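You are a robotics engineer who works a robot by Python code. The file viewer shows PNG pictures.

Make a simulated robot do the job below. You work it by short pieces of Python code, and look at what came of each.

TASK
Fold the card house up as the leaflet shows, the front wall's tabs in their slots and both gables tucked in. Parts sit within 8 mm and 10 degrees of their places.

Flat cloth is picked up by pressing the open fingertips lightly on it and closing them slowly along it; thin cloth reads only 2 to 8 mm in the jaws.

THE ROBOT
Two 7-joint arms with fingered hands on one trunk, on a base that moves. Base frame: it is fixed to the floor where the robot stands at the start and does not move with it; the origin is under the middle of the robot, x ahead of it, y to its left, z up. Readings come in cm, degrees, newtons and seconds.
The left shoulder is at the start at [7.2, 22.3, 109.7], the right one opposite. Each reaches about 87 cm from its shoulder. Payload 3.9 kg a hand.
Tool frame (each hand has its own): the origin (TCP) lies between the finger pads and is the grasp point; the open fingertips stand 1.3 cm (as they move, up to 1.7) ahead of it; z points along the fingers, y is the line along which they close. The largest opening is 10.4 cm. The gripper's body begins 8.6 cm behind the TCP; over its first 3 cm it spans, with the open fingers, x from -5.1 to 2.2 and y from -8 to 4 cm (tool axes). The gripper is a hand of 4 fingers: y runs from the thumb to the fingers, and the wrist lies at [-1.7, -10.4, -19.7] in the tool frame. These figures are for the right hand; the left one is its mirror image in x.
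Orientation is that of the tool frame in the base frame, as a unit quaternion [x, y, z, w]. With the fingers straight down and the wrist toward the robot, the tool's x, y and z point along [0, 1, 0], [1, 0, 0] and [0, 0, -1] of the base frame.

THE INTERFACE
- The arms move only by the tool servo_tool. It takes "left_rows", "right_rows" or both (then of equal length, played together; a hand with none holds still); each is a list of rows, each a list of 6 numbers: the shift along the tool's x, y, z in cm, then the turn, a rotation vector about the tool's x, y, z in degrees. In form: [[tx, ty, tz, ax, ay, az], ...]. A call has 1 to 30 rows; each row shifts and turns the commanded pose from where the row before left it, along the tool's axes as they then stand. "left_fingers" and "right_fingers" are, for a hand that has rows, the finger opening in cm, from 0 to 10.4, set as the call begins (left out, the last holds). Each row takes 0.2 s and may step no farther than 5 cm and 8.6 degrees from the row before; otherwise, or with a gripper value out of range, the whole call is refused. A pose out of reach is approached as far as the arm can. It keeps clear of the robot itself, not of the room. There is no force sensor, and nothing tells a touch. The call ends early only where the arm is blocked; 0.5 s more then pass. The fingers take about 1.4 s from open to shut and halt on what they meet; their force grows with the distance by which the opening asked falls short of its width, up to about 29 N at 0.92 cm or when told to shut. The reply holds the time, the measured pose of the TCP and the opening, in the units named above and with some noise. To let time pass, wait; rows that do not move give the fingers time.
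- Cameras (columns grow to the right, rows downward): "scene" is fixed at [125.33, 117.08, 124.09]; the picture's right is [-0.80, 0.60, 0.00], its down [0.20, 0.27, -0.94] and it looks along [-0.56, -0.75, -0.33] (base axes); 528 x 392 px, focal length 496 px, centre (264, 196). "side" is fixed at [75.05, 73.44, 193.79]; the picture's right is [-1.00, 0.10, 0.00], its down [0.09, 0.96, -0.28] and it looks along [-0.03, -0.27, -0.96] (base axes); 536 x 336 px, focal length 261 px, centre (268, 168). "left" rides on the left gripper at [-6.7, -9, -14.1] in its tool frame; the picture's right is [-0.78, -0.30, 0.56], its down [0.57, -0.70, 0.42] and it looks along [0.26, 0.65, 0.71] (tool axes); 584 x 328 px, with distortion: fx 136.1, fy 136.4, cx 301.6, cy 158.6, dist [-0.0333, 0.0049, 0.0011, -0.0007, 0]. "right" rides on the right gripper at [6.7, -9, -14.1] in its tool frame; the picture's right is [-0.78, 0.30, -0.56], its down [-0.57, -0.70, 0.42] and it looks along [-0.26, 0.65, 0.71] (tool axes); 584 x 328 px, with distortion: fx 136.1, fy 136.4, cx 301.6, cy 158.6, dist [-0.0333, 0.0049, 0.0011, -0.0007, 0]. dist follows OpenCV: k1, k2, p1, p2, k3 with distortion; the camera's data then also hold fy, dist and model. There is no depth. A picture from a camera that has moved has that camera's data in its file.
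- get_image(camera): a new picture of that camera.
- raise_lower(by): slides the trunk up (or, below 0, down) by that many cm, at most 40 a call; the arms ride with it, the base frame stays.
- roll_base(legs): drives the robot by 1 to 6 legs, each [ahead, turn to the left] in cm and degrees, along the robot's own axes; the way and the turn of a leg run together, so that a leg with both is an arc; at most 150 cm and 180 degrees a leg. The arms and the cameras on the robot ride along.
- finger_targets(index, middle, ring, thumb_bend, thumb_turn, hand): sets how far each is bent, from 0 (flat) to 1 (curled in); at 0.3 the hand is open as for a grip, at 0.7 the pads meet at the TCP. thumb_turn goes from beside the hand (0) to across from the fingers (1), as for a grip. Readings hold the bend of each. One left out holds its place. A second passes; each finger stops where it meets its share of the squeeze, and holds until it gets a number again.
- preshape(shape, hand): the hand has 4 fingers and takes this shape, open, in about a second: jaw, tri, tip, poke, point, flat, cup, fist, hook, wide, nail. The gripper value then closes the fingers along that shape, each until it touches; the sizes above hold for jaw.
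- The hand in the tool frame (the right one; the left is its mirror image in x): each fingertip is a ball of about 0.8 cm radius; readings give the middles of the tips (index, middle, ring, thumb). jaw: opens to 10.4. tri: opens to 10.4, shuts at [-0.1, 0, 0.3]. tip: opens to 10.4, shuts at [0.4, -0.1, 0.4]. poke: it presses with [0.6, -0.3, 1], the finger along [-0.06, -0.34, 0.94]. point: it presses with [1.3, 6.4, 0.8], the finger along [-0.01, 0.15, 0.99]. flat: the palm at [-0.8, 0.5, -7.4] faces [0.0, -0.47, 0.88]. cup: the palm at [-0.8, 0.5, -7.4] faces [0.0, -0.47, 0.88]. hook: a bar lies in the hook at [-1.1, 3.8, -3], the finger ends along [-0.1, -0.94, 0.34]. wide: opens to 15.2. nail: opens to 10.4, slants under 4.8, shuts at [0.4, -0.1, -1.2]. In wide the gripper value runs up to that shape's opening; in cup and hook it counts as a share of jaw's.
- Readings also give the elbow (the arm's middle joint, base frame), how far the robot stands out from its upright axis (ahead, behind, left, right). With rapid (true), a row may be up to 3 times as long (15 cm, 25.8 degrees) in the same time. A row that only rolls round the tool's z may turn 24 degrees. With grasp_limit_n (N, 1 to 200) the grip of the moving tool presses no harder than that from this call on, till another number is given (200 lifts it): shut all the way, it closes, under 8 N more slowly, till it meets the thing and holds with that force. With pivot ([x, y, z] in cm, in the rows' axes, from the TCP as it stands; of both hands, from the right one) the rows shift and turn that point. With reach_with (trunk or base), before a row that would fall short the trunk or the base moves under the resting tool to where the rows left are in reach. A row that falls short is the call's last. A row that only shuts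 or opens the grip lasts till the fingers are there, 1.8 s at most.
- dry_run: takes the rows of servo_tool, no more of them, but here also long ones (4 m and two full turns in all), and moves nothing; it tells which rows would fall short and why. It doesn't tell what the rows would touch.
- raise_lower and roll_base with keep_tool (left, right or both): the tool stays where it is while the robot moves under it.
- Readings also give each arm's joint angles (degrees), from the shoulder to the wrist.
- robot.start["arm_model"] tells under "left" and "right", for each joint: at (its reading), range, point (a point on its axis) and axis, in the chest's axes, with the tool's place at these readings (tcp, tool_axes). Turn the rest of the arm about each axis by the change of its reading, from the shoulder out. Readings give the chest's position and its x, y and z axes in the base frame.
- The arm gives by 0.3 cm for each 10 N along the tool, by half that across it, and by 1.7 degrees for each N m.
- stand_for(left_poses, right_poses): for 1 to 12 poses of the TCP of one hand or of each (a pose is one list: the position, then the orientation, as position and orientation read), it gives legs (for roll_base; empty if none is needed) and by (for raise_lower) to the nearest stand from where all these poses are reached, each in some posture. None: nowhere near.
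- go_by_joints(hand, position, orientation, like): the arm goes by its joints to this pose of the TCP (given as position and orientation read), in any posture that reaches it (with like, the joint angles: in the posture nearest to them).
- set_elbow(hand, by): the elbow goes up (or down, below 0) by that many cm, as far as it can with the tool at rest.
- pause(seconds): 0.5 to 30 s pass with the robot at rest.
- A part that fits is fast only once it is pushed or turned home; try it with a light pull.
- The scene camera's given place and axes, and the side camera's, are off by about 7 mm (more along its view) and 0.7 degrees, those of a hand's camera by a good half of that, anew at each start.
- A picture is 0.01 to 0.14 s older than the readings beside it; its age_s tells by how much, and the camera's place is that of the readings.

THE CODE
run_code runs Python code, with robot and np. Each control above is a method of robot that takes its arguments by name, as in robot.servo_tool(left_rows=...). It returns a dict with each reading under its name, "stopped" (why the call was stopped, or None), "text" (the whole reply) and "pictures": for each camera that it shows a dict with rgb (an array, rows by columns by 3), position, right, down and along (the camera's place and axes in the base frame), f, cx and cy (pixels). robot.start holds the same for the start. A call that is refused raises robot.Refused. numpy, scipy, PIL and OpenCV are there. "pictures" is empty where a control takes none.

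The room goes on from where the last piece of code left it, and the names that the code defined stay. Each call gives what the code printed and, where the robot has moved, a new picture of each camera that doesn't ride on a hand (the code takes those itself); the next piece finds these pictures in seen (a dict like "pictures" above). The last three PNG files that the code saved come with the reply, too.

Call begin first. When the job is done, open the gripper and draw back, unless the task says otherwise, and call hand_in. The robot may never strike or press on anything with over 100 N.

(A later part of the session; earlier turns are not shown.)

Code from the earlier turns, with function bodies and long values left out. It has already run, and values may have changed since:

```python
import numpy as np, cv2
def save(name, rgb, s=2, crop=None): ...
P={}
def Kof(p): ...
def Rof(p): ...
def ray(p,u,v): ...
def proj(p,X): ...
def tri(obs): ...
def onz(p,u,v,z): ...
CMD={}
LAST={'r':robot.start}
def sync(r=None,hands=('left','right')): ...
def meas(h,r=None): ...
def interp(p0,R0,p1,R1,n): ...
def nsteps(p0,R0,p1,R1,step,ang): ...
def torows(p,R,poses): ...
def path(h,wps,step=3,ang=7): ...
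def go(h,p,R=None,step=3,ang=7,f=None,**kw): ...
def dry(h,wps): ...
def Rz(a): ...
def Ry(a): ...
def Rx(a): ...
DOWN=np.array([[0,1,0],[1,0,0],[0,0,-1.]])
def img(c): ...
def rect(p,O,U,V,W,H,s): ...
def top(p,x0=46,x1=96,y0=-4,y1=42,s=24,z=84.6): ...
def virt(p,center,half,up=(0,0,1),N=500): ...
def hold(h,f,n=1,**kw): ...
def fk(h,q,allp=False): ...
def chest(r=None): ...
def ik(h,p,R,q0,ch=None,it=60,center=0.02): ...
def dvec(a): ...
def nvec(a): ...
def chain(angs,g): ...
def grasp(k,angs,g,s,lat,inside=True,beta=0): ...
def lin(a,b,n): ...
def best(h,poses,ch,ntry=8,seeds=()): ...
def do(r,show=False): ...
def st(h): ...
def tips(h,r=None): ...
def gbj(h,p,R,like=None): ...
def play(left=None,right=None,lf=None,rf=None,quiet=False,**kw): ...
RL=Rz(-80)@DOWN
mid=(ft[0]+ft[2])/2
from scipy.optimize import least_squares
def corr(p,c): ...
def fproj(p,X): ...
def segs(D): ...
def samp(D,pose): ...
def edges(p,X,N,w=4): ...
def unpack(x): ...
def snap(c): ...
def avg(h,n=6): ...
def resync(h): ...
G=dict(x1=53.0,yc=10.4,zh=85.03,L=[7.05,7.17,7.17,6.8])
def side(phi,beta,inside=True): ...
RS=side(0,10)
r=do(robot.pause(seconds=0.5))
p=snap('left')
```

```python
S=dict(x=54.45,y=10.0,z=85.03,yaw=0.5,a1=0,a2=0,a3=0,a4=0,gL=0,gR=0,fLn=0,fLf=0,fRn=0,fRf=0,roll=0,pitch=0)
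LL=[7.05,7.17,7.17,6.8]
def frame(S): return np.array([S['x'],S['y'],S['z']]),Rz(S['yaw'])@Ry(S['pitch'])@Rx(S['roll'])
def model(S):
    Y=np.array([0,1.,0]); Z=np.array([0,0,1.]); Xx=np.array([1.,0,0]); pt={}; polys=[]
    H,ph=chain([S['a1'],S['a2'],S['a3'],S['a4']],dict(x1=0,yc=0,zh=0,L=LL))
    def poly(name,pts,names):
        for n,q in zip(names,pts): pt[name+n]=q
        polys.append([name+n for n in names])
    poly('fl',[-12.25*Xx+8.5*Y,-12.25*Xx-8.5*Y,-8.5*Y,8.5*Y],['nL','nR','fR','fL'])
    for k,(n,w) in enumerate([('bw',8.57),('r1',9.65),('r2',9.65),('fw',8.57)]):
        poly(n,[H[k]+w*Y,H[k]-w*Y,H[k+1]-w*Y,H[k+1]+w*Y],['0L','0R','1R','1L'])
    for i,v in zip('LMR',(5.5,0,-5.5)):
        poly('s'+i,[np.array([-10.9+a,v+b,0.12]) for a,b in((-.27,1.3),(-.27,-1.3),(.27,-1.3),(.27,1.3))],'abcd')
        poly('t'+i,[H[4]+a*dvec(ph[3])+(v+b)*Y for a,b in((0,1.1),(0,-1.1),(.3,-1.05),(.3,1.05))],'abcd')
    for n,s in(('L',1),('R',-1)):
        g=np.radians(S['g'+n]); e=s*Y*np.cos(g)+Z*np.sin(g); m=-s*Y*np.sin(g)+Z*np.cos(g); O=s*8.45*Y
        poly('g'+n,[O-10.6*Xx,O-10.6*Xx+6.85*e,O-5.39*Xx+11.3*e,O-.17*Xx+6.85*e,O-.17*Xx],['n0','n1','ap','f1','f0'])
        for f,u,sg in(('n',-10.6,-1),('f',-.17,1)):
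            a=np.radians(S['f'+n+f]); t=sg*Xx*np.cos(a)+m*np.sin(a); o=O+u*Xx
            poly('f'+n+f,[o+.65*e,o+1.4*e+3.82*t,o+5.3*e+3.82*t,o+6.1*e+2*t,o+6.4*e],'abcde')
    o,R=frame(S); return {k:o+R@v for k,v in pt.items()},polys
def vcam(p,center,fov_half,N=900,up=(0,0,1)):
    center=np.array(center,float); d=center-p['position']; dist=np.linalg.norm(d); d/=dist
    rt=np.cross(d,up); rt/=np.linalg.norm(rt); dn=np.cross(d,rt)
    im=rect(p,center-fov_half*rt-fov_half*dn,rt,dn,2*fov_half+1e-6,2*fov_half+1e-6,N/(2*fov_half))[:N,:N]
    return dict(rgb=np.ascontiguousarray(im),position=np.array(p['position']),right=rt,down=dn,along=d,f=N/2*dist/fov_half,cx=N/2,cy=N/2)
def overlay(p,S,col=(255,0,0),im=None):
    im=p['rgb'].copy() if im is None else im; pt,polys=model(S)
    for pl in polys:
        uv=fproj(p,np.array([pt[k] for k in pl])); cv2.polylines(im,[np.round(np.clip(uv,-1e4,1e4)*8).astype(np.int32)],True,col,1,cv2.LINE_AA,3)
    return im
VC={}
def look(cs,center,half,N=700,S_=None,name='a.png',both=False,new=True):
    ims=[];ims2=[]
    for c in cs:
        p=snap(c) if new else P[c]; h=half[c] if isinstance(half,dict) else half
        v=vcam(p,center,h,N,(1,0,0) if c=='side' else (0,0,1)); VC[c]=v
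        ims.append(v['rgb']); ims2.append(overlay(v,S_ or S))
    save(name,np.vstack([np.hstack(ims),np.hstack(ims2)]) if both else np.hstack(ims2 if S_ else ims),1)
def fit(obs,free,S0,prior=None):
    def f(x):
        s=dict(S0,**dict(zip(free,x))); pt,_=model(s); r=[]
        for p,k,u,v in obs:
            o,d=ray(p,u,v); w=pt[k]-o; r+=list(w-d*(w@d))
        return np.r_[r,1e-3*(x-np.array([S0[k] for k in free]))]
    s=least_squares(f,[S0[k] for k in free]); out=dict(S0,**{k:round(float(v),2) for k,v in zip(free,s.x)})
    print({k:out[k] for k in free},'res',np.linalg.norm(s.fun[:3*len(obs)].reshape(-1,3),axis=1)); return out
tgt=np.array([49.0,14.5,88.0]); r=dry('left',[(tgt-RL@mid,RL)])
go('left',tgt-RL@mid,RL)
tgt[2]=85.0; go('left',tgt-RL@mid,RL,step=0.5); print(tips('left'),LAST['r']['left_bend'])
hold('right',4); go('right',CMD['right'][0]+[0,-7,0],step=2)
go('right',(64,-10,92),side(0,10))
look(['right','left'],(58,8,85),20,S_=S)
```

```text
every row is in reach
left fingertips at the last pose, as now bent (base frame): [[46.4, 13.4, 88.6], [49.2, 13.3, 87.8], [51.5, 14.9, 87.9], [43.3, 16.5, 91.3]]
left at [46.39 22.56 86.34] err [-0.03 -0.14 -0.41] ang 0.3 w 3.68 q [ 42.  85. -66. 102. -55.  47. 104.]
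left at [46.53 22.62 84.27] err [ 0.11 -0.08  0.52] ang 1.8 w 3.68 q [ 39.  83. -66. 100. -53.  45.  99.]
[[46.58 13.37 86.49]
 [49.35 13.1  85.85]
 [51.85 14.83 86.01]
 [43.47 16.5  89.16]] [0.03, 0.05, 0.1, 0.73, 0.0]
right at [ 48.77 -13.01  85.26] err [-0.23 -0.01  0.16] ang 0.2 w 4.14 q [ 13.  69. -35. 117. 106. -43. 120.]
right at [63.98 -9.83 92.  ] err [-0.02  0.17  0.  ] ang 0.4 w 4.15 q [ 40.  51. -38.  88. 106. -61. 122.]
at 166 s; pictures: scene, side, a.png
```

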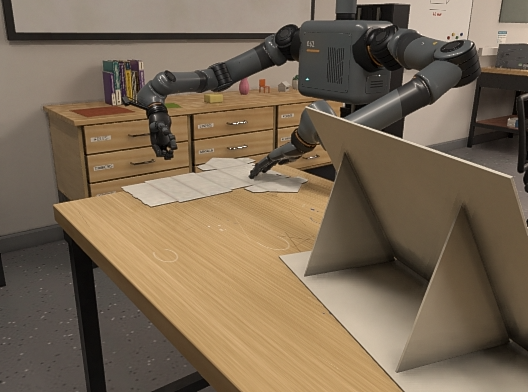

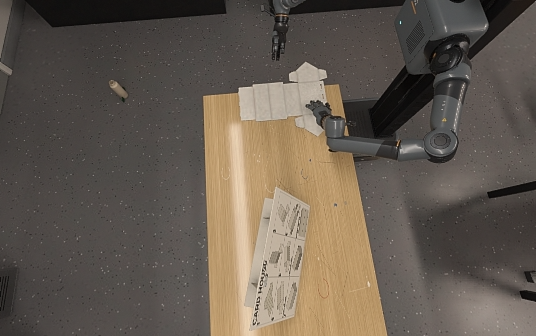

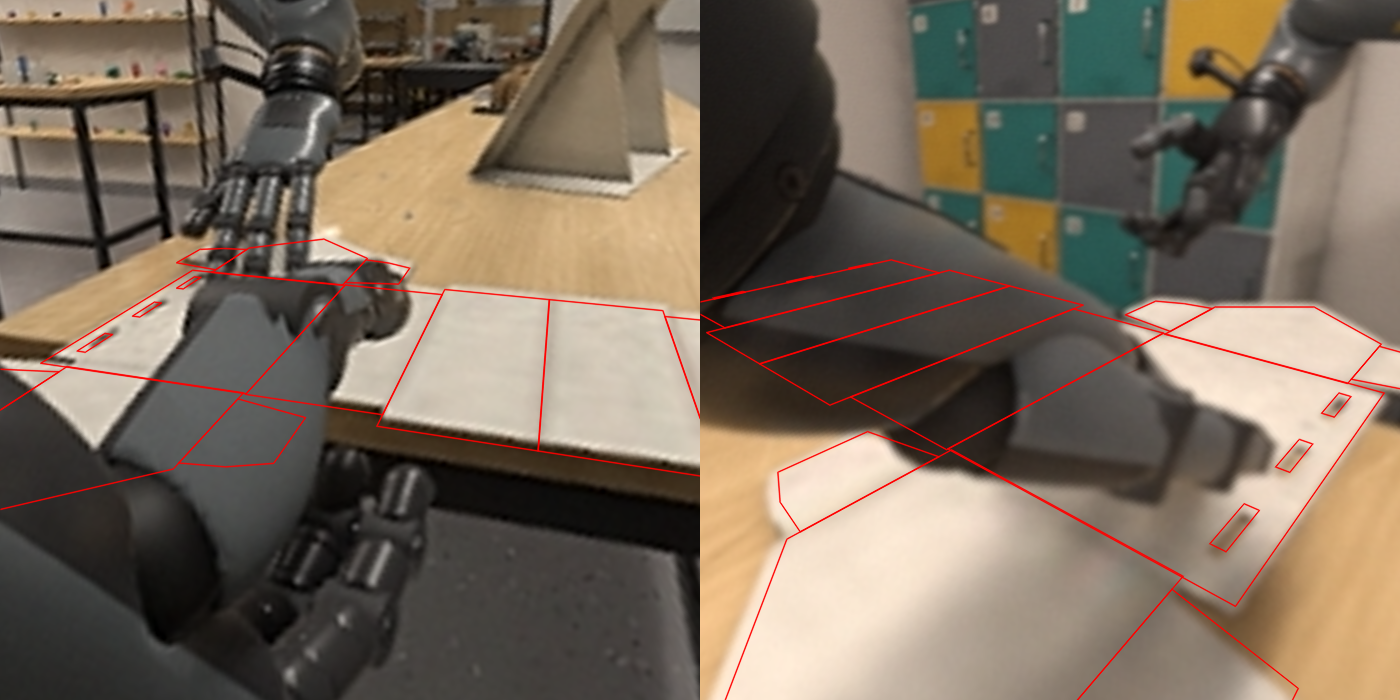

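```python
def gpose(k,angs,s,lat,inside=True,beta=0,S_=None,off=0):
    S_=S_ or S; o,R=frame(S_); g=dict(x1=0,yc=0,zh=0,L=LL)
    p,Rr=grasp(k,angs,g,s,lat,inside,beta); p=p+off*nvec(np.cumsum(angs)[k])
    return o+R@p,R@Rr
def dryp(h,poses):
    poses=list(poses)
    if len(poses)>30: poses=[poses[int(i)] for i in np.linspace(0,len(poses)-1,30)]
    r=robot.dry_run(**{h+'_rows':torows(*CMD[h],poses)}); t=r['text'].split('\n')[0]; print(t); return 'fall short' not in t
r=do(robot.finger_targets(index=0.1,hand='left')); print(tips('left'),r['left_bend'])
gp=lambda a,lat=-7.8: gpose(1,a,4.0,lat,True,10)
ok=dryp('right',[gp([0,0,0,0],-14),gp([0,0,0,0])]+[gp(a) for a in lin([0,0,0,0],[110,0,0,0],11)]+[gp(a) for a in lin([90,0,0,0],[90,70,0,0],7)])
play(right=path('right',[gp([0,0,0,0],-14)])); resync('right'); play(right=path('right',[gp([0,0,0,0])],step=1.5))
r=hold('right',0,grasp_limit_n=14); print(r['right_grip_width'],tips('right'))
play(right=[gp(a) for a in lin([0,0,0,0],[30,0,0,0],10)[1:]])
look(['right','scene'],(62,8,90),22,S_=dict(S,a1=30))
```

```text
[[46.52 13.94 85.99]
 [49.3  12.92 85.93]
 [51.76 14.87 86.08]
 [43.46 16.4  89.32]] [0.09, 0.05, 0.1, 0.74, 0.0]
every row is in reach
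right at [65.57 -3.93 84.92] err [-0.05 -0.03 -0.11] ang 0.1 w 4.15 q [ 43.  38. -44.  75. 102. -55. 117.]
right at [65.48  2.28 85.06] err [-0.09 -0.02  0.03] ang 0.3 w 4.15 q [ 46.  33. -48.  76.  97. -51. 124.]
0.0 [[66.2   2.48 84.48]
 [64.41  2.83 84.58]
 [61.6  -2.85 85.77]
 [65.48  2.61 85.98]]
right at [64.04  2.34 90.64] err [-0.05  0.06  0.08] ang 0.3 w 0.0 q [ 37.  41. -49.  95.  78. -30. 120.]
at 178 s; pictures: scene, side, a.png
```

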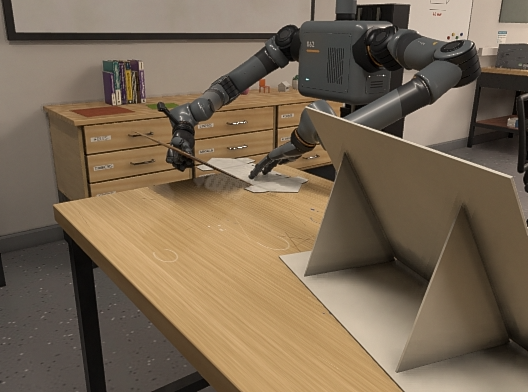

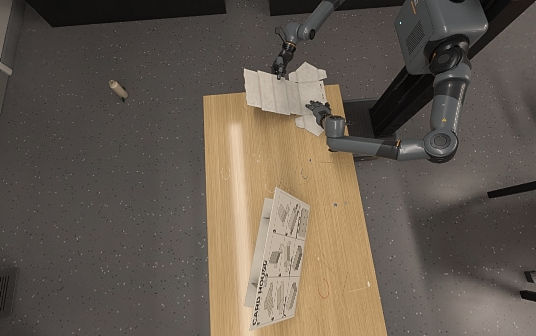

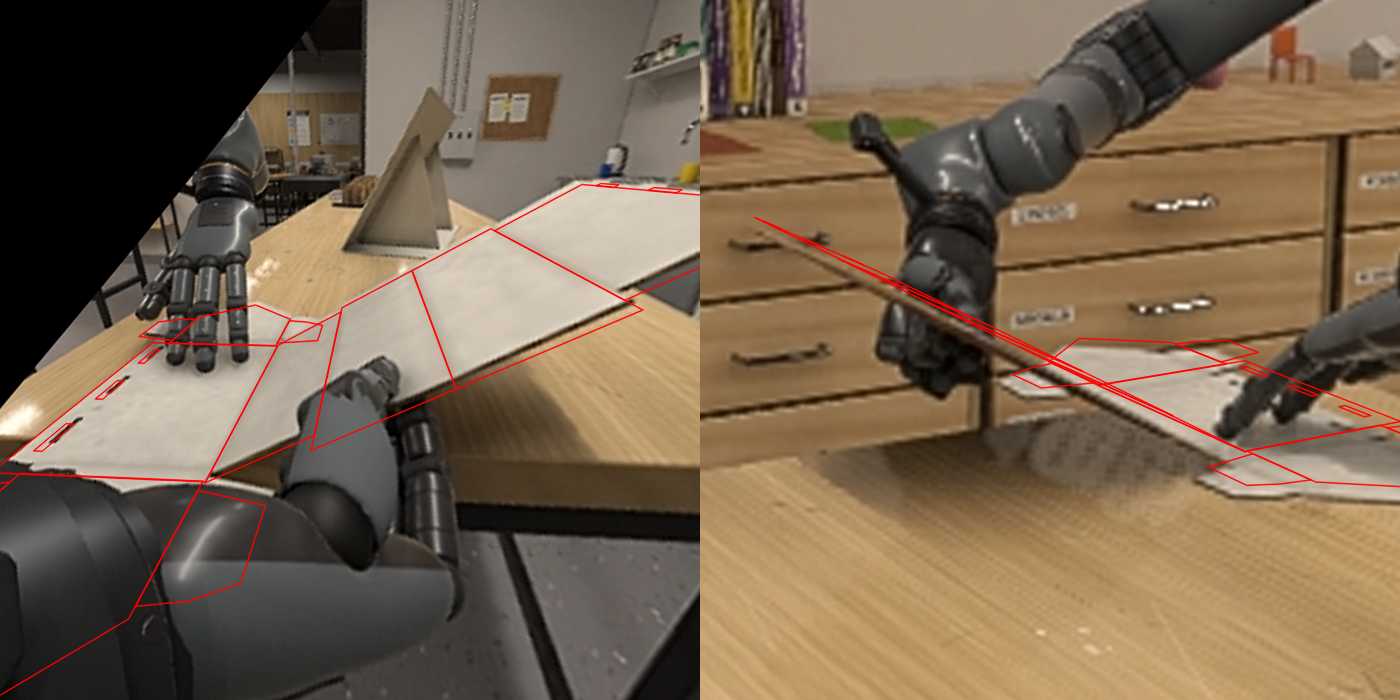

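```python
gp=lambda a,lat=-7.8: gpose(1,a,4.0,lat,True,10,off=-0.25)
play(right=[gp(a) for a in lin([30,0,0,0],[70,0,0,0],12)])
look(['right','scene'],(56,8,95),22,S_=dict(S,a1=70),name='a.png')
play(right=[gp(a) for a in lin([70,0,0,0],[105,0,0,0],10)[1:]])
look(['right','left'],(52,8,95),22,S_=dict(S,a1=105),name='b.png')
hold('right',7); do(robot.pause(seconds=1))
look(['right','left'],(52,8,95),22,S_=dict(S,a1=90),name='c.png')
```

```text
right at [58.54  2.34 95.44] err [0.01 0.1  0.11] ang 0.1 w 0.0 q [ 22.  41. -47. 107.  51.  -4. 104.]
right at [51.9   2.21 95.91] err [0.   0.03 0.14] ang 0.4 w 0.0 q [ 18.  42. -54. 104.  35.  27.  87.]
at 187 s; pictures: scene, side, a.png, b.png, c.png
```

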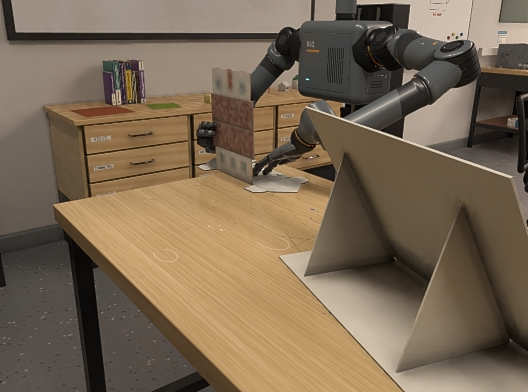

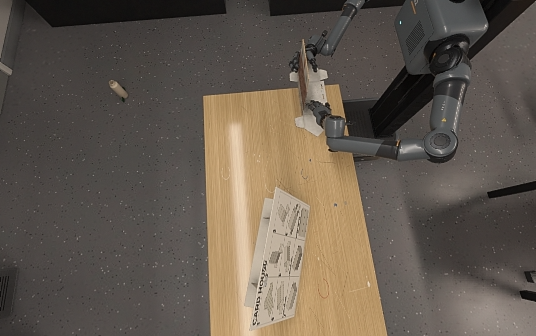

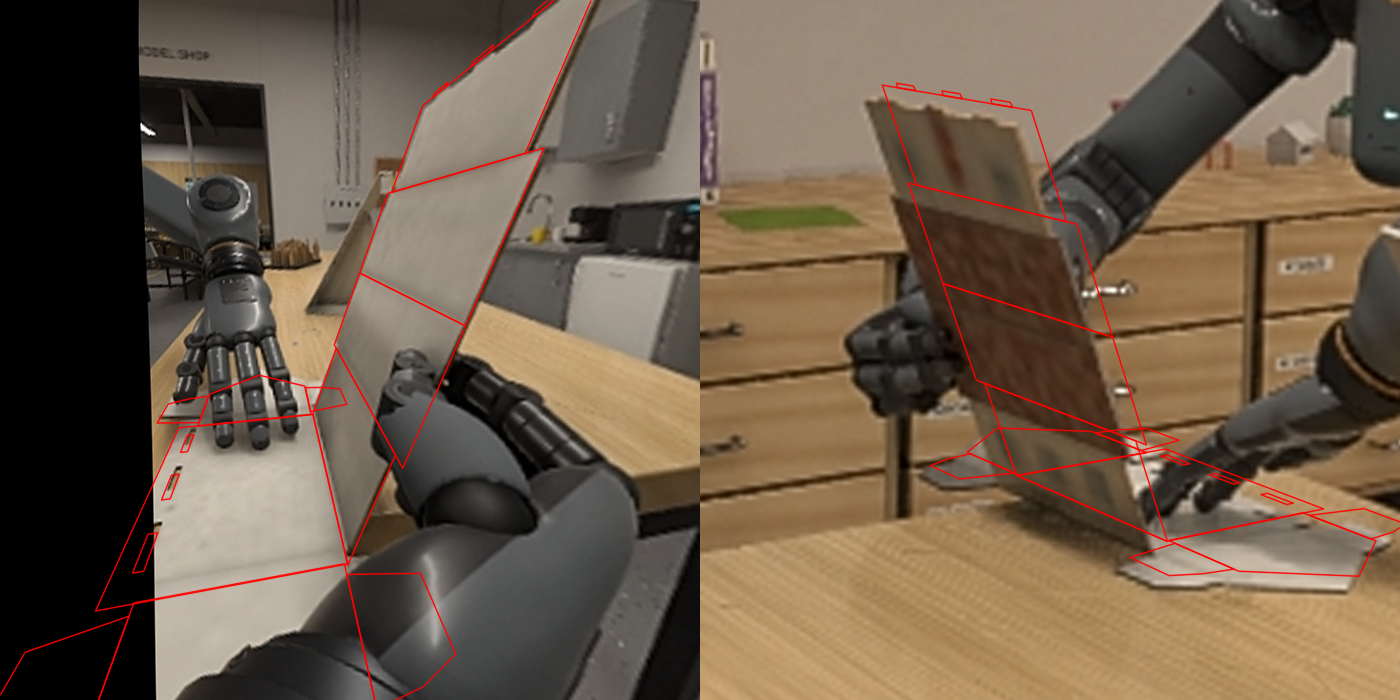

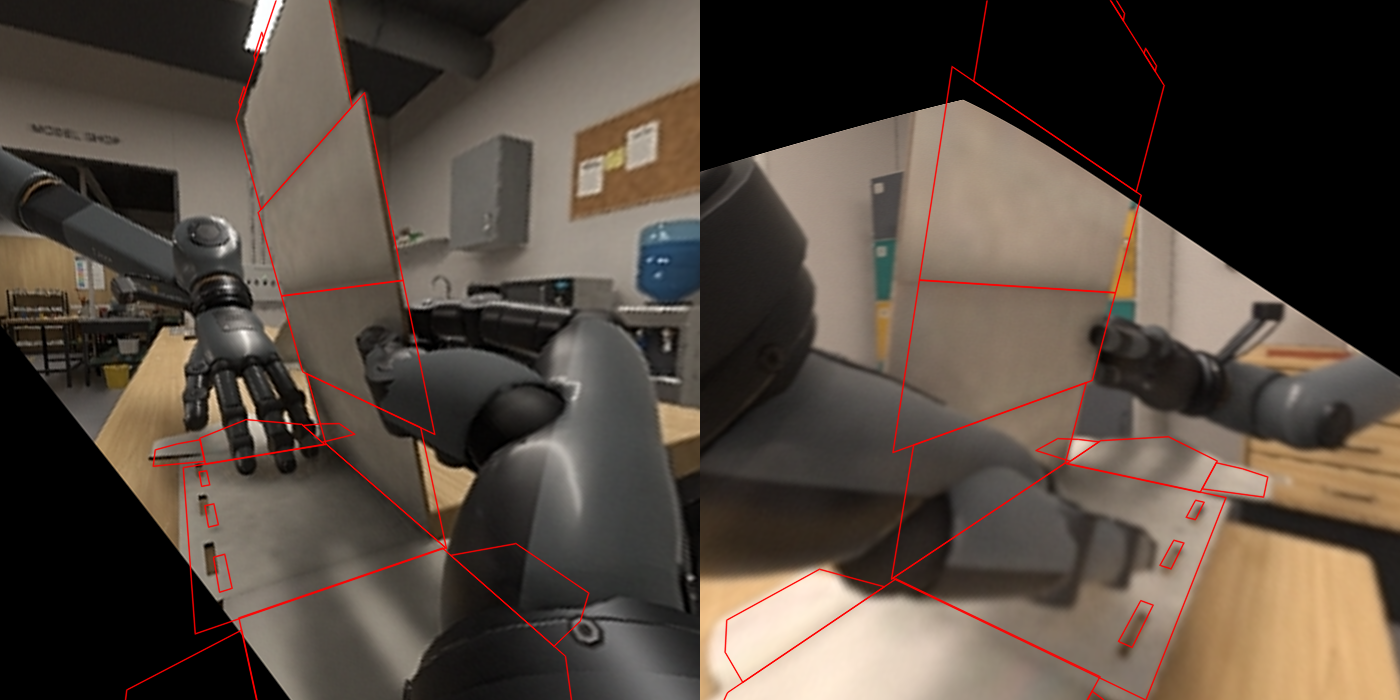

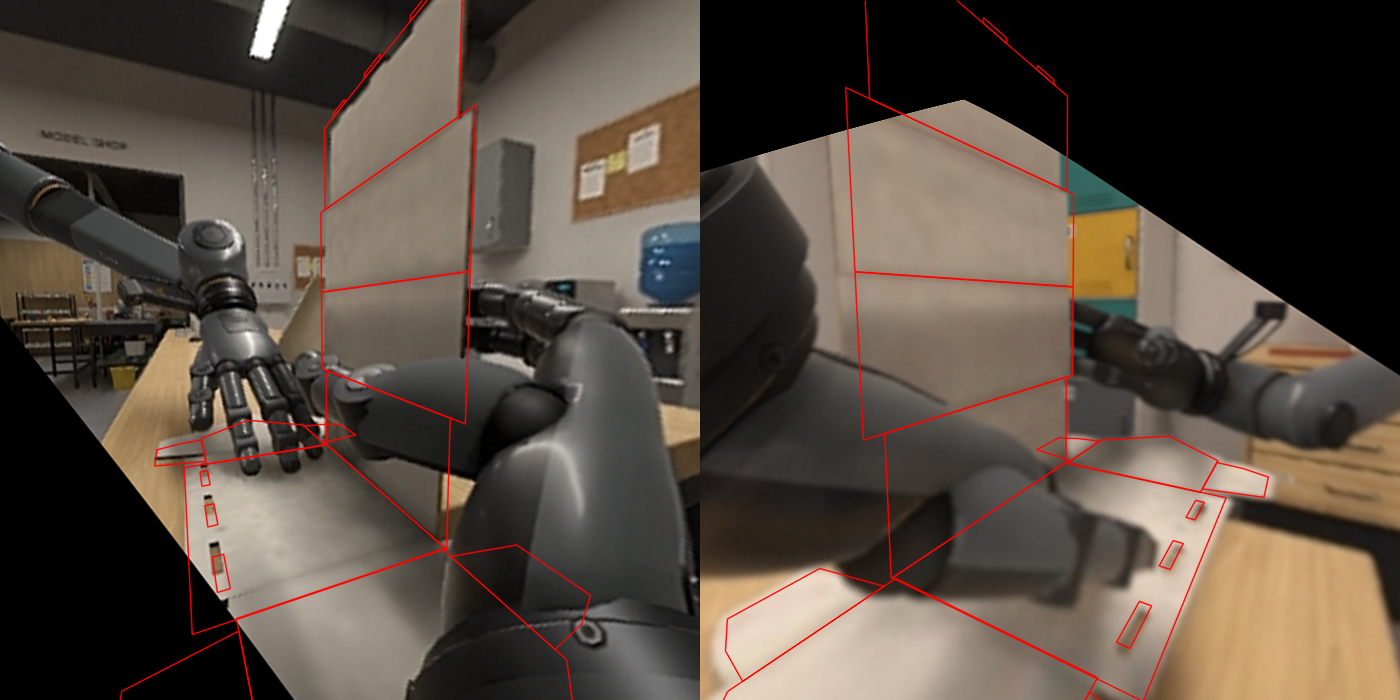

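```python
S['a1']=90
go('right',CMD['right'][0]+[0,-5,0],step=2)
go('right',(54,-7,92),side(80,10))
look(['right'],(52,8,96),22,N=1000,S_=S,name='a.png')
look(['left'],(52,8,92),22,N=1000,S_=S,name='b.png')
```

```text
right at [51.91 -2.61 95.83] err [0.01 0.21 0.06] ang 0.3 w 7.09 q [ 17.  49. -55. 104.  35.  33.  92.]
right at [54.05 -6.8  92.2 ] err [0.05 0.2  0.2 ] ang 0.3 w 7.08 q [ 18.  58. -56. 107.  44.  22. 108.]
at 189 s; pictures: scene, side, a.png, b.png
```

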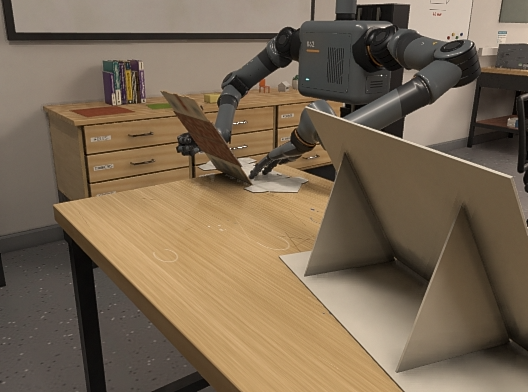

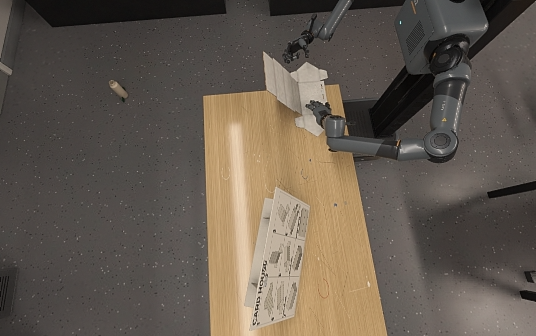

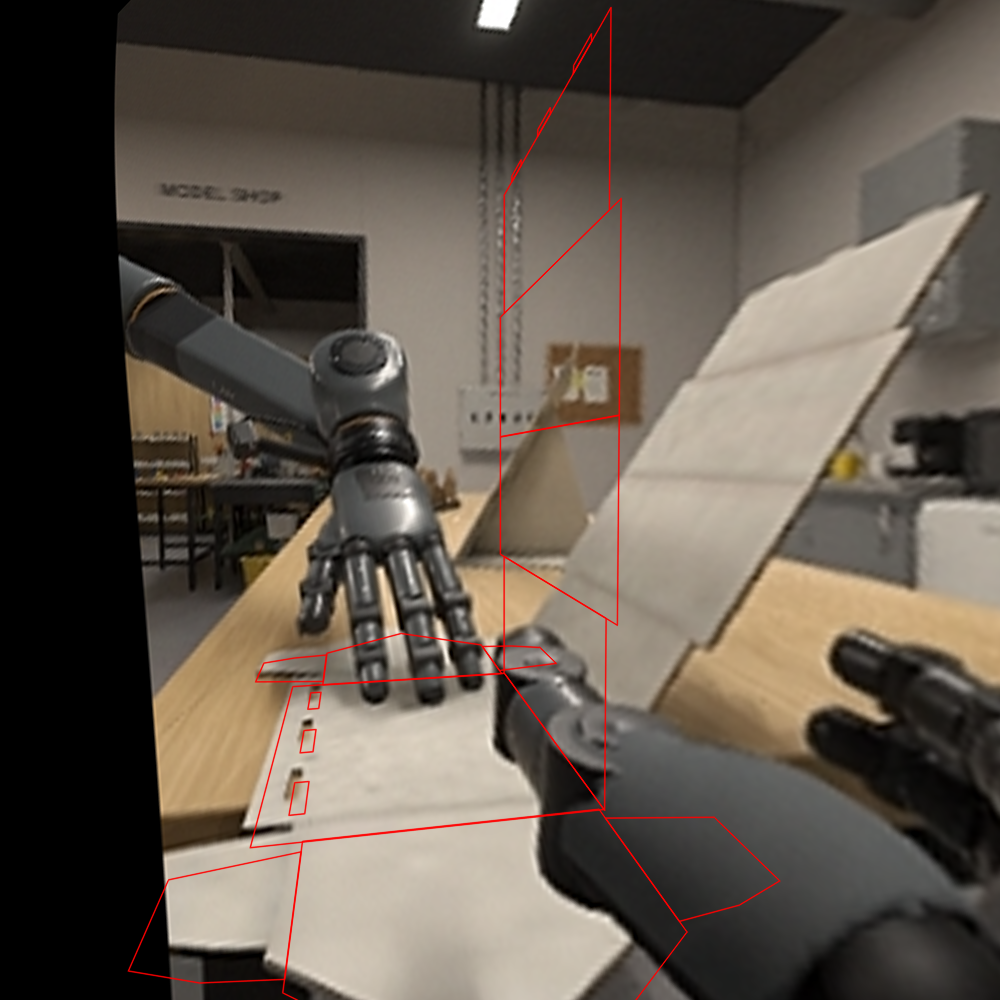

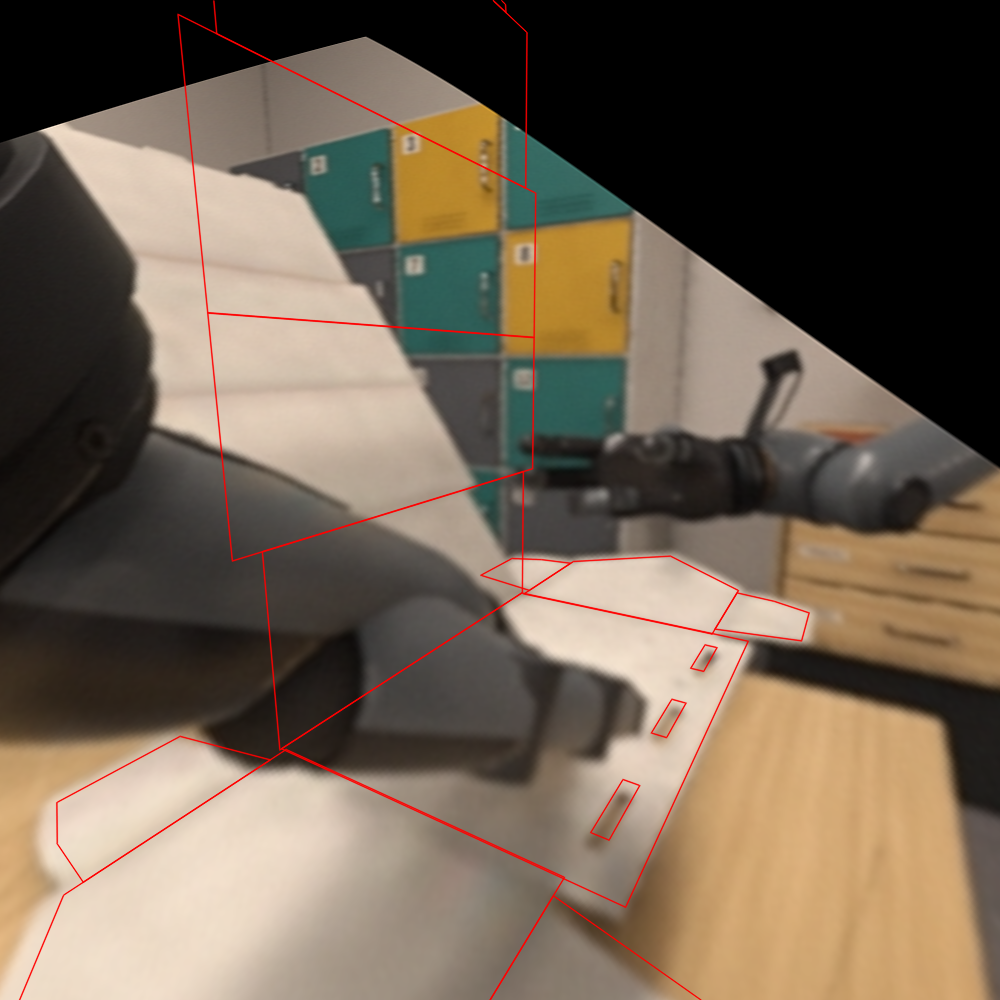

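```python
R_,L_=VC['right'],VC['left']
obs=[(R_,'fw1R',985,192),(R_,'r21R',915,327),(R_,'r10R',708,645),(R_,'fw1L',748,295),(R_,'r21L',682,382),(R_,'flnR',243,828),(R_,'gRn1',266,962),
(L_,'fw1R',305,195),(L_,'r21R',365,286),(L_,'flnR',752,643),(L_,'flnL',622,920),(L_,'gRap',671,556)]
S=fit(obs,['x','y','yaw','a1','a2','a3','a4','gR'],dict(S,a1=57))
do(robot.pause(seconds=10))
look(['right'],(52,8,96),22,N=1000,S_=S,name='a.png')
```

```text
{'x': 54.34, 'y': 10.35, 'yaw': -0.41, 'a1': 57.67, 'a2': 3.59, 'a3': -12.62, 'a4': 6.28, 'gR': 1.4} res [0.07 0.04 0.14 0.05 0.17 0.36 0.24 0.23 0.13 0.16 0.16 0.26]
at 199 s; pictures: scene, side, a.png
```

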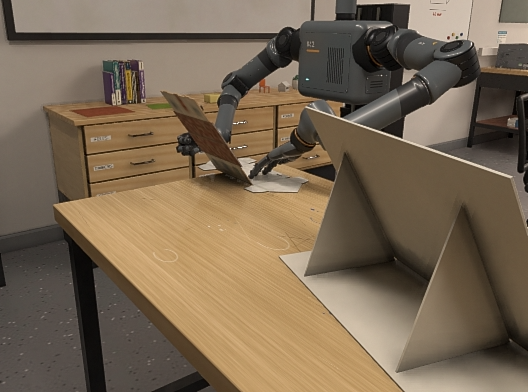

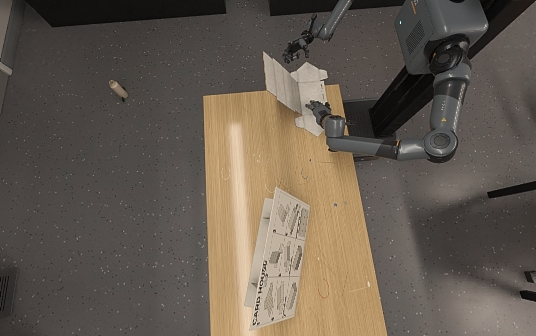

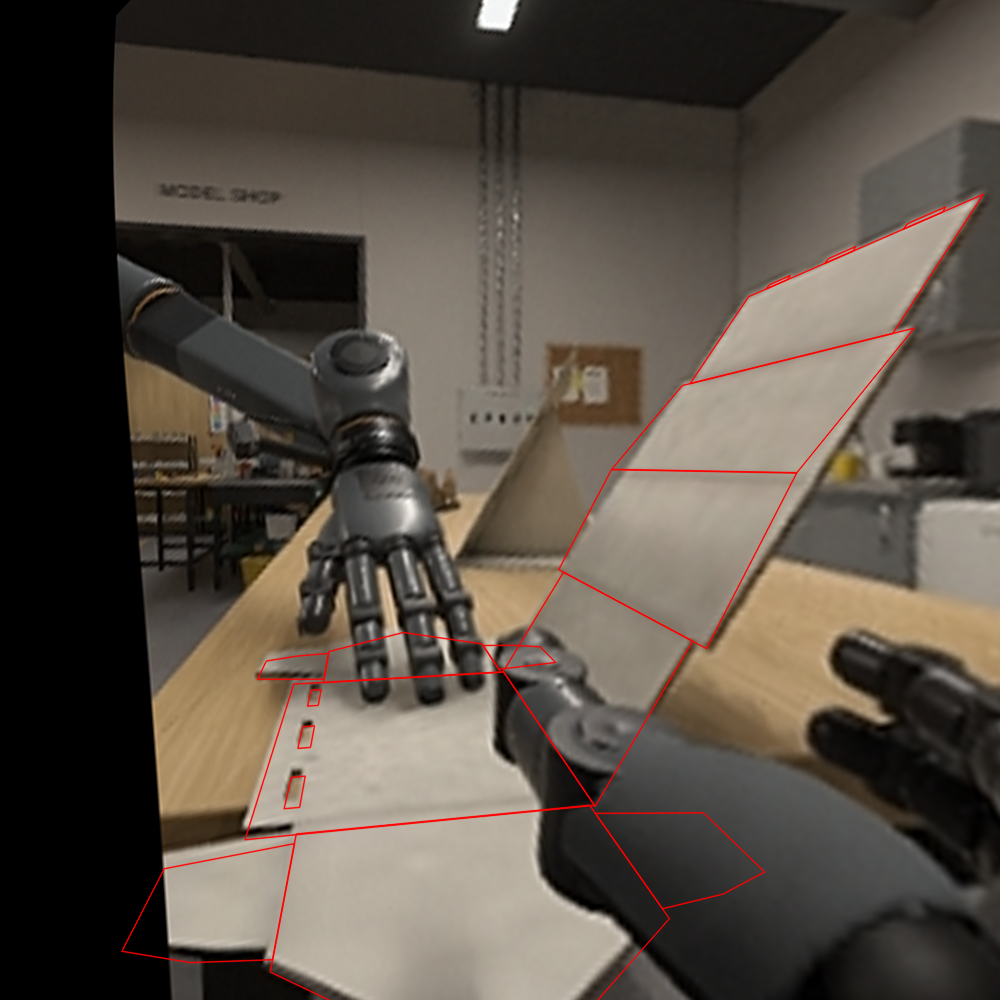

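```python
S.update(a1=57,a2=-1.5,a3=-1,a4=0,gR=0,y=10.45)
a=[57,-1.5,0,0]
play(right=path('right',[gp(a,-15)]),rf=5); resync('right'); play(right=path('right',[gp(a)],step=1.5))
r=hold('right',0,grasp_limit_n=16); print(r['right_grip_width'],tips('right'))
play(right=[gp(q) for q in lin(a,[80,0,0,0],7)[1:]])
go('left',CMD['left'][0]+[0,0,2.5],step=1)
RL2=Rz(-90)@DOWN
tgt=np.array([45.6,17.2,87.5]); go('left',tgt-RL2@mid,RL2,step=1.5)
r=do(robot.finger_targets(index=0.1,middle=0.05,ring=0.1,hand='left'))
tgt[2]=85.1; go('left',tgt-RL2@mid,RL2,step=0.5); print(tips('left'),LAST['r']['left_bend'])
play(right=[gp(q) for q in lin([80,0,0,0],[105,0,0,0],7)[1:]])
do(robot.pause(seconds=10))
play(right=[gp(q) for q in lin([105,0,0,0],[66,0,0,0],8)[1:]])
hold('right',9); do(robot.pause(seconds=1))
look(['right','left'],(54,8,95),22,S_=dict(S,a1=60),name='a.png')
```

```text
right at [60.66 -4.43 94.09] err [ 0.12  0.16 -0.01] ang 0.2 w 4.78 q [ 36.  60. -62. 107.  57.   2. 127.]
right at [60.47  2.33 94.15] err [-0.13 -0.28  0.05] ang 0.2 w 4.93 q [ 28.  43. -50. 105.  47. -11. 125.]
0.01 [[61.36  2.6  94.47]
 [60.31  2.93 93.04]
 [57.64 -2.58 91.31]
 [59.64  2.67 94.79]]
right at [56.4   2.46 95.98] err [-0.05 -0.17  0.11] ang 0.2 w 0.01 q [ 17.  38. -46. 106.  32.   3. 110.]
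left at [46.35 22.81 86.22] err [-0.07  0.11 -0.03] ang 0.2 w 3.7 q [ 42.  86. -66. 102. -54.  48. 104.]
left at [44.47 25.72 86.23] err [-0.01 -0.01 -0.02] ang 0.4 w 3.7 q [ 39.  88. -64. 100. -50.  55.  90.]
left at [44.63 25.85 84.11] err [0.15 0.12 0.26] ang 1.3 w 3.69 q [ 38.  86. -66.  98. -49.  53.  86.]
[[43.13 16.98 85.96]
 [45.81 15.86 85.82]
 [48.44 17.16 85.72]
 [40.57 20.3  88.96]] [0.04, 0.04, 0.08, 0.74, 0.0]
right at [51.59  2.68 95.98] err [-0.08  0.01  0.21] ang 0.0 w 0.01 q [ 12.  35. -48. 102.  20.  25.  96.]
right at [58.88  2.65 95.05] err [-0.13  0.03  0.03] ang 0.3 w 0.01 q [ 22.  40. -48. 106.  38.  -6. 120.]
at 231 s; pictures: scene, side, a.png
```

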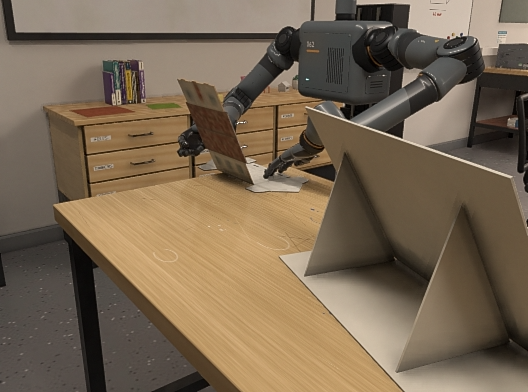

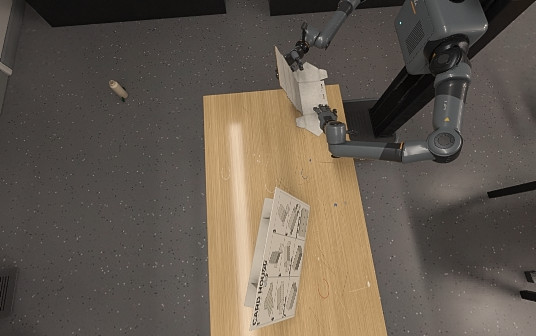

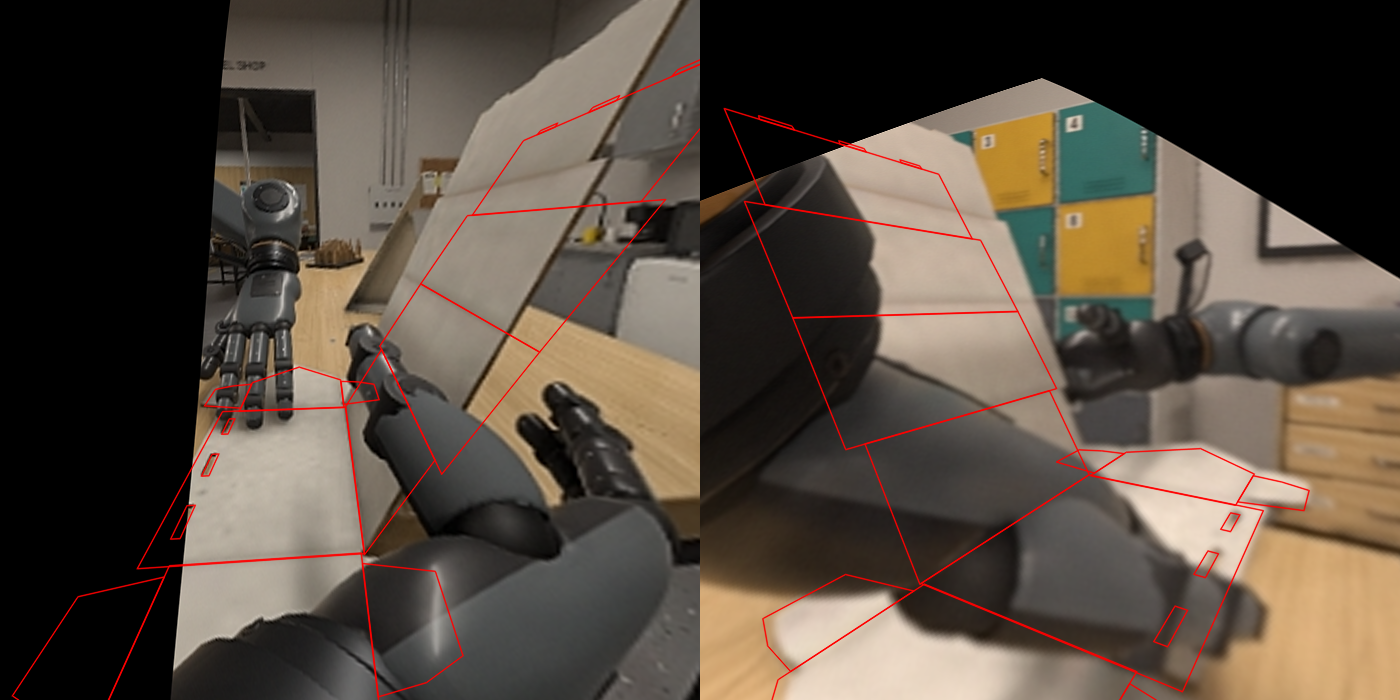

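```python
R_,L_=VC['right'],VC['left']
S1=fit([(R_,'r21R',606,158),(R_,'fw1L',481,98),(L_,'fw1R',270,150),(L_,'r21R',300,221)],['a1'],dict(S,a2=-1,a3=-.5))
a=[S1['a1'],-1,0,0]
play(right=path('right',[gp(a)]),rf=4)
r=hold('right',0,grasp_limit_n=16)
play(right=[gp(q) for q in lin(a,[125,0,0,0],14)[1:]])
look(['right','scene'],(48,8,93),22,S_=dict(S,a1=125),name='b.png')
do(robot.pause(seconds=2))
play(right=[gp(q) for q in lin([125,0,0,0],[85,0,0,0],8)[1:]])
hold('right',9); do(robot.pause(seconds=1))
look(['right','left'],(54,8,95),22,S_=dict(S,a1=85,a2=0,a3=0),name='a.png')
```

```text
{'a1': 67.8} res [0.08 0.96 0.48 0.49]
right at [58.56  2.61 94.92] err [-0.19 -0.01 -0.22] ang 0.2 w 5.7 q [ 21.  40. -47. 106.  38.  -6. 119.]
right at [48.08  2.66 94.27] err [-0.07 -0.03  0.04] ang 0.2 w 0.0 q [ 11.  33. -50.  94.  12.  44.  85.]
right at [55.4   2.71 96.03] err [-0.1   0.07  0.01] ang 0.2 w 0.0 q [ 15.  37. -47. 105.  27.   8. 109.]
at 245 s; pictures: scene, side, b.png, a.png
```

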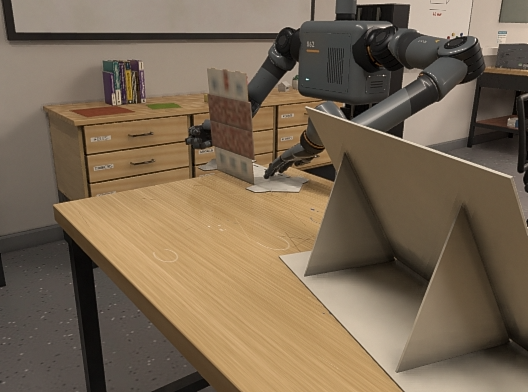

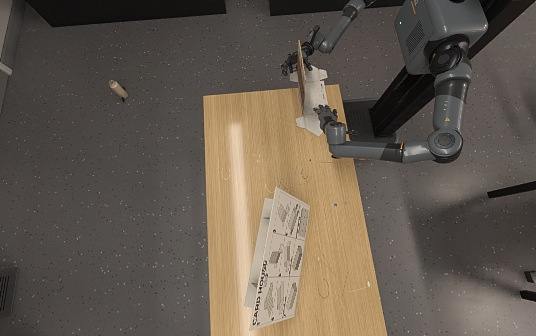

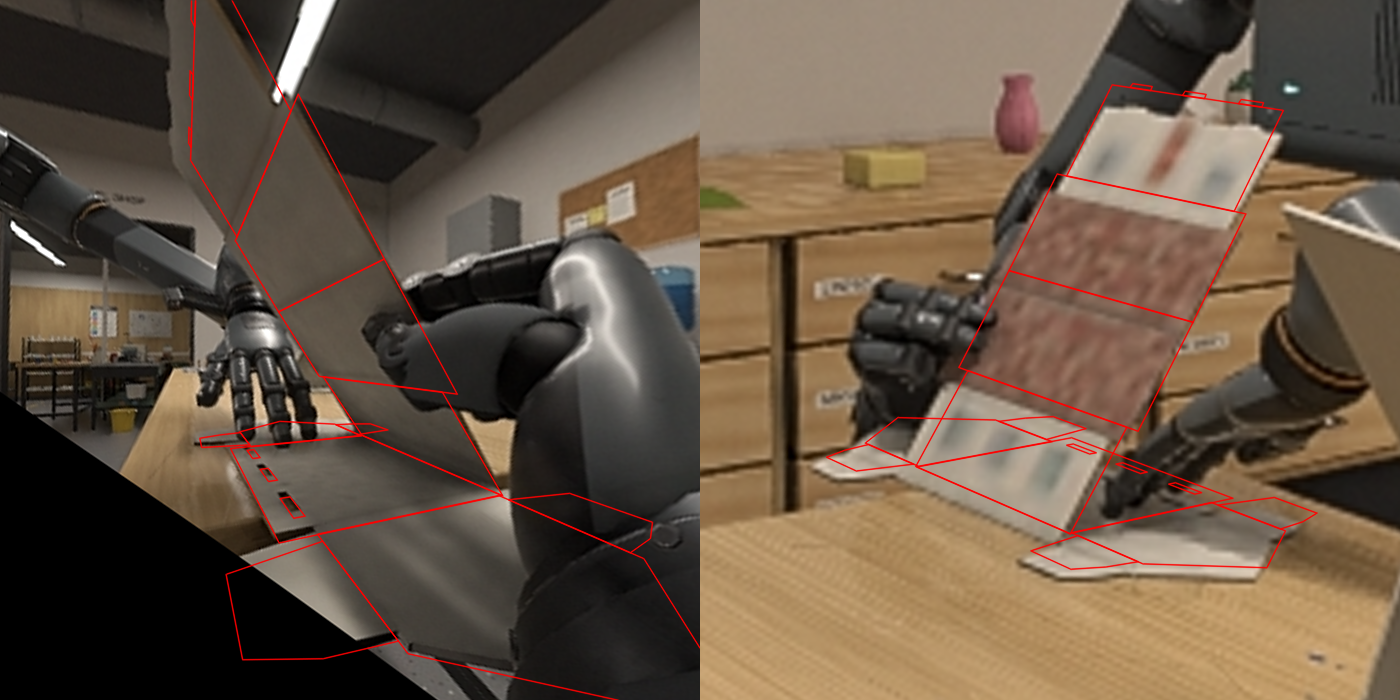

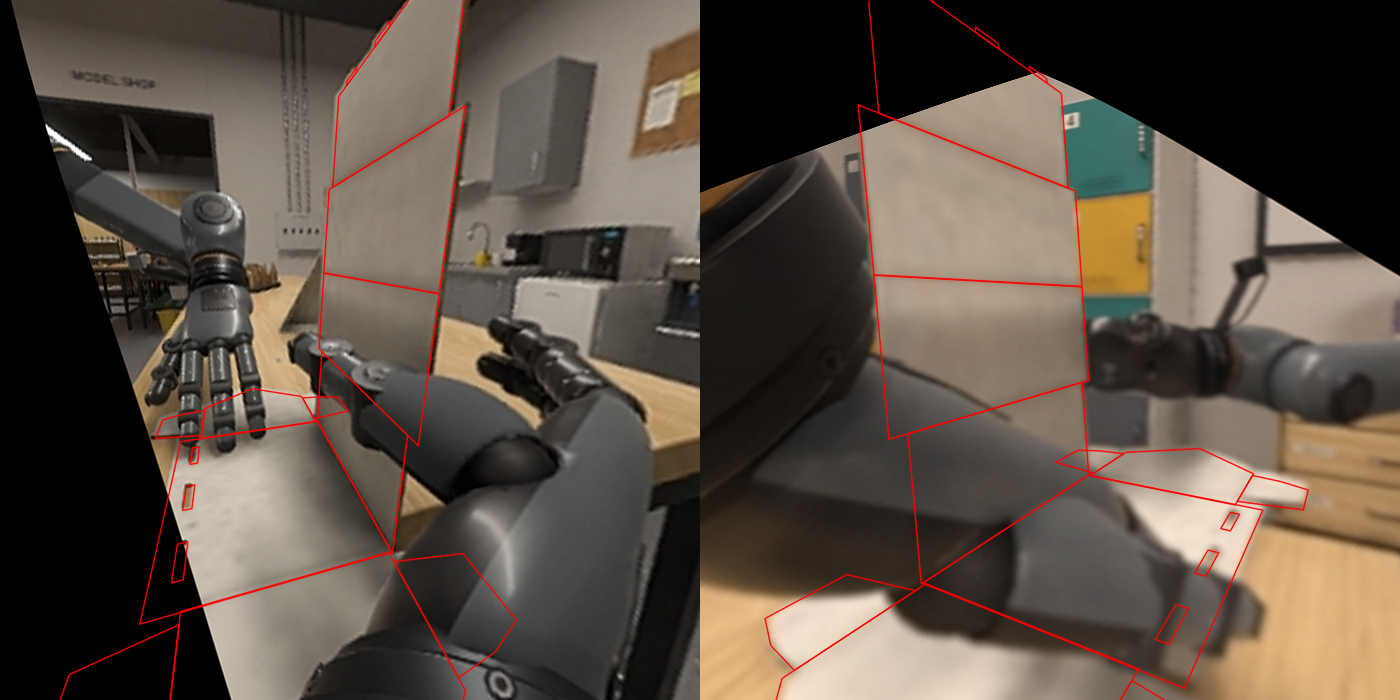

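```python
S.update(a1=85,a2=0,a3=0)
play(right=[gp(q) for q in lin([85,0,0,0],[125,0,0,0],8)[1:]]+[gp(q) for q in lin([125,0,0,0],[85,0,0,0],16)[1:]])
p1=snap('right'); v1=vcam(p1,(54,8,100),22,700)
play(right=[gp(q) for q in lin([85,0,0,0],[45,0,0,0],8)[1:]]+[gp(q) for q in lin([45,0,0,0],[85,0,0,0],16)[1:]])
p2=snap('right'); v2=vcam(p2,(54,8,100),22,700)
save('a.png',np.hstack([overlay(v1,S),overlay(v2,S)]),1)
```

```text
right at [55.41  2.83 96.01] err [-0.09  0.19 -0.01] ang 0.3 w 9.08 q [ 16.  37. -47. 106.  29.   8. 108.]
right at [55.42  2.79 96.05] err [-0.08  0.15  0.03] ang 0.3 w 8.94 q [ 15.  37. -47. 105.  27.   8. 109.]
at 256 s; pictures: scene, side, a.png
```

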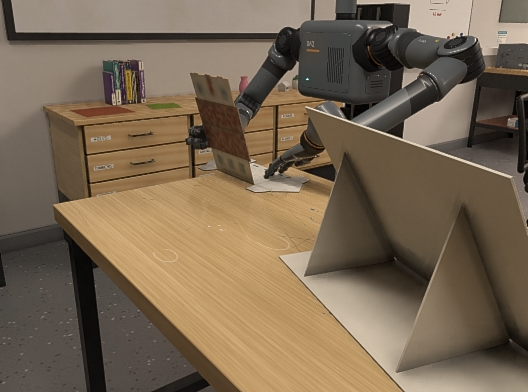

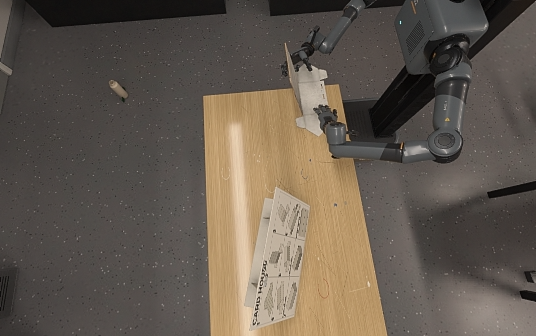

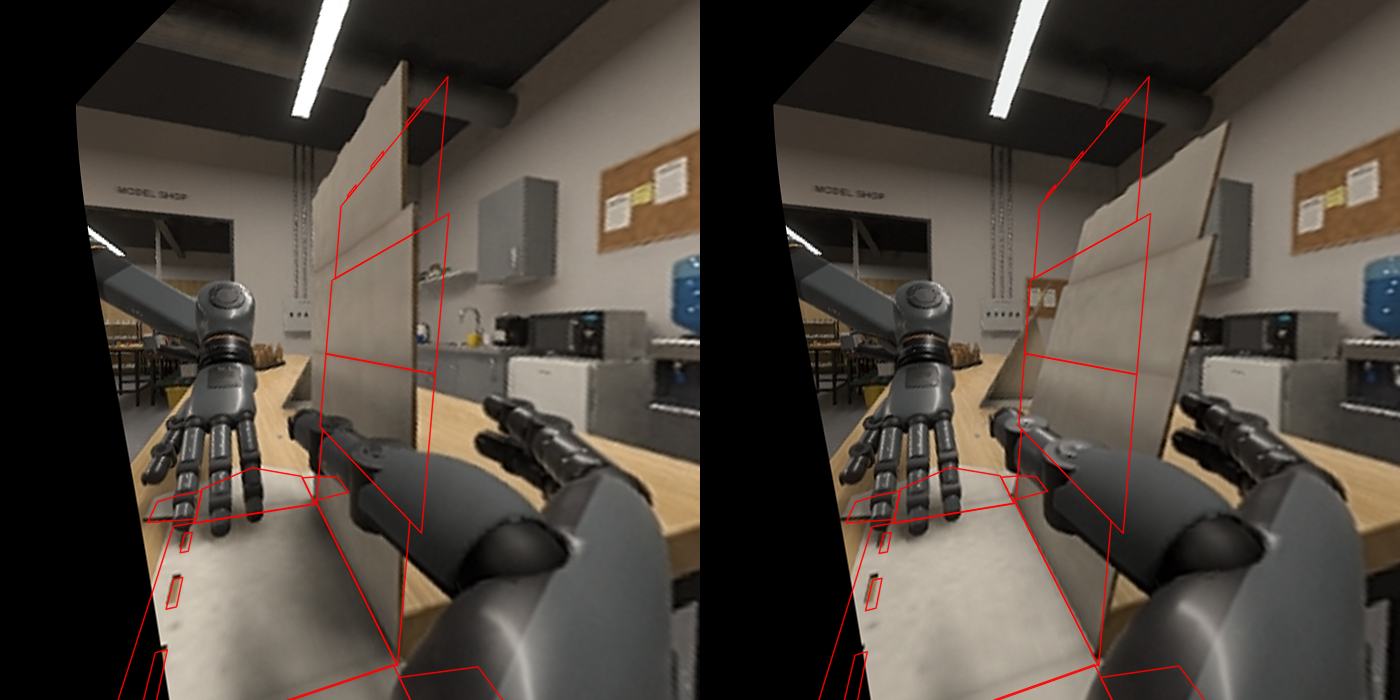

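```python
gp=lambda a,lat=-7.8: gpose(1,a,5.0,lat,True,5,off=-0.2)
a=[75,-.5,0,0]
ok=dryp('right',[gp(a)]+[gp(q) for q in lin(a,[137,0,0,0],8)]+[gp(q) for q in lin([80,0,0,0],[78,95,0,0],10)])
play(right=path('right',[gp(a)],step=1)); hold('right',4)
r=hold('right',0,grasp_limit_n=16)
play(right=[gp(q) for q in lin(a,[136,0,0,0],16)[1:]])
look(['right','scene'],(48,8,93),22,S_=dict(S,a1=136),name='b.png')
do(robot.pause(seconds=1))
play(right=[gp(q) for q in lin([136,0,0,0],[90,0,0,0],10)[1:]])
hold('right',8); do(robot.pause(seconds=1))
S['a1']=90
look(['right','left'],(54,8,95),22,S_=S,name='a.png')
```

```text
every row is in reach
right at [57.59  2.75 96.62] err [-0.05  0.12  0.02] ang 0.3 w 8.94 q [ 22.  42. -48. 108.  33.  -4. 117.]
right at [45.7   2.8  93.77] err [-0.06  0.09  0.23] ang 0.5 w 0.01 q [  8.  32. -49.  94.   5.  47.  76.]
right at [54.63  2.81 97.07] err [ 0.15  0.16 -0.01] ang 0.3 w 0.01 q [ 15.  39. -46. 108.  23.   5. 107.]
at 271 s; pictures: scene, side, b.png, a.png
```

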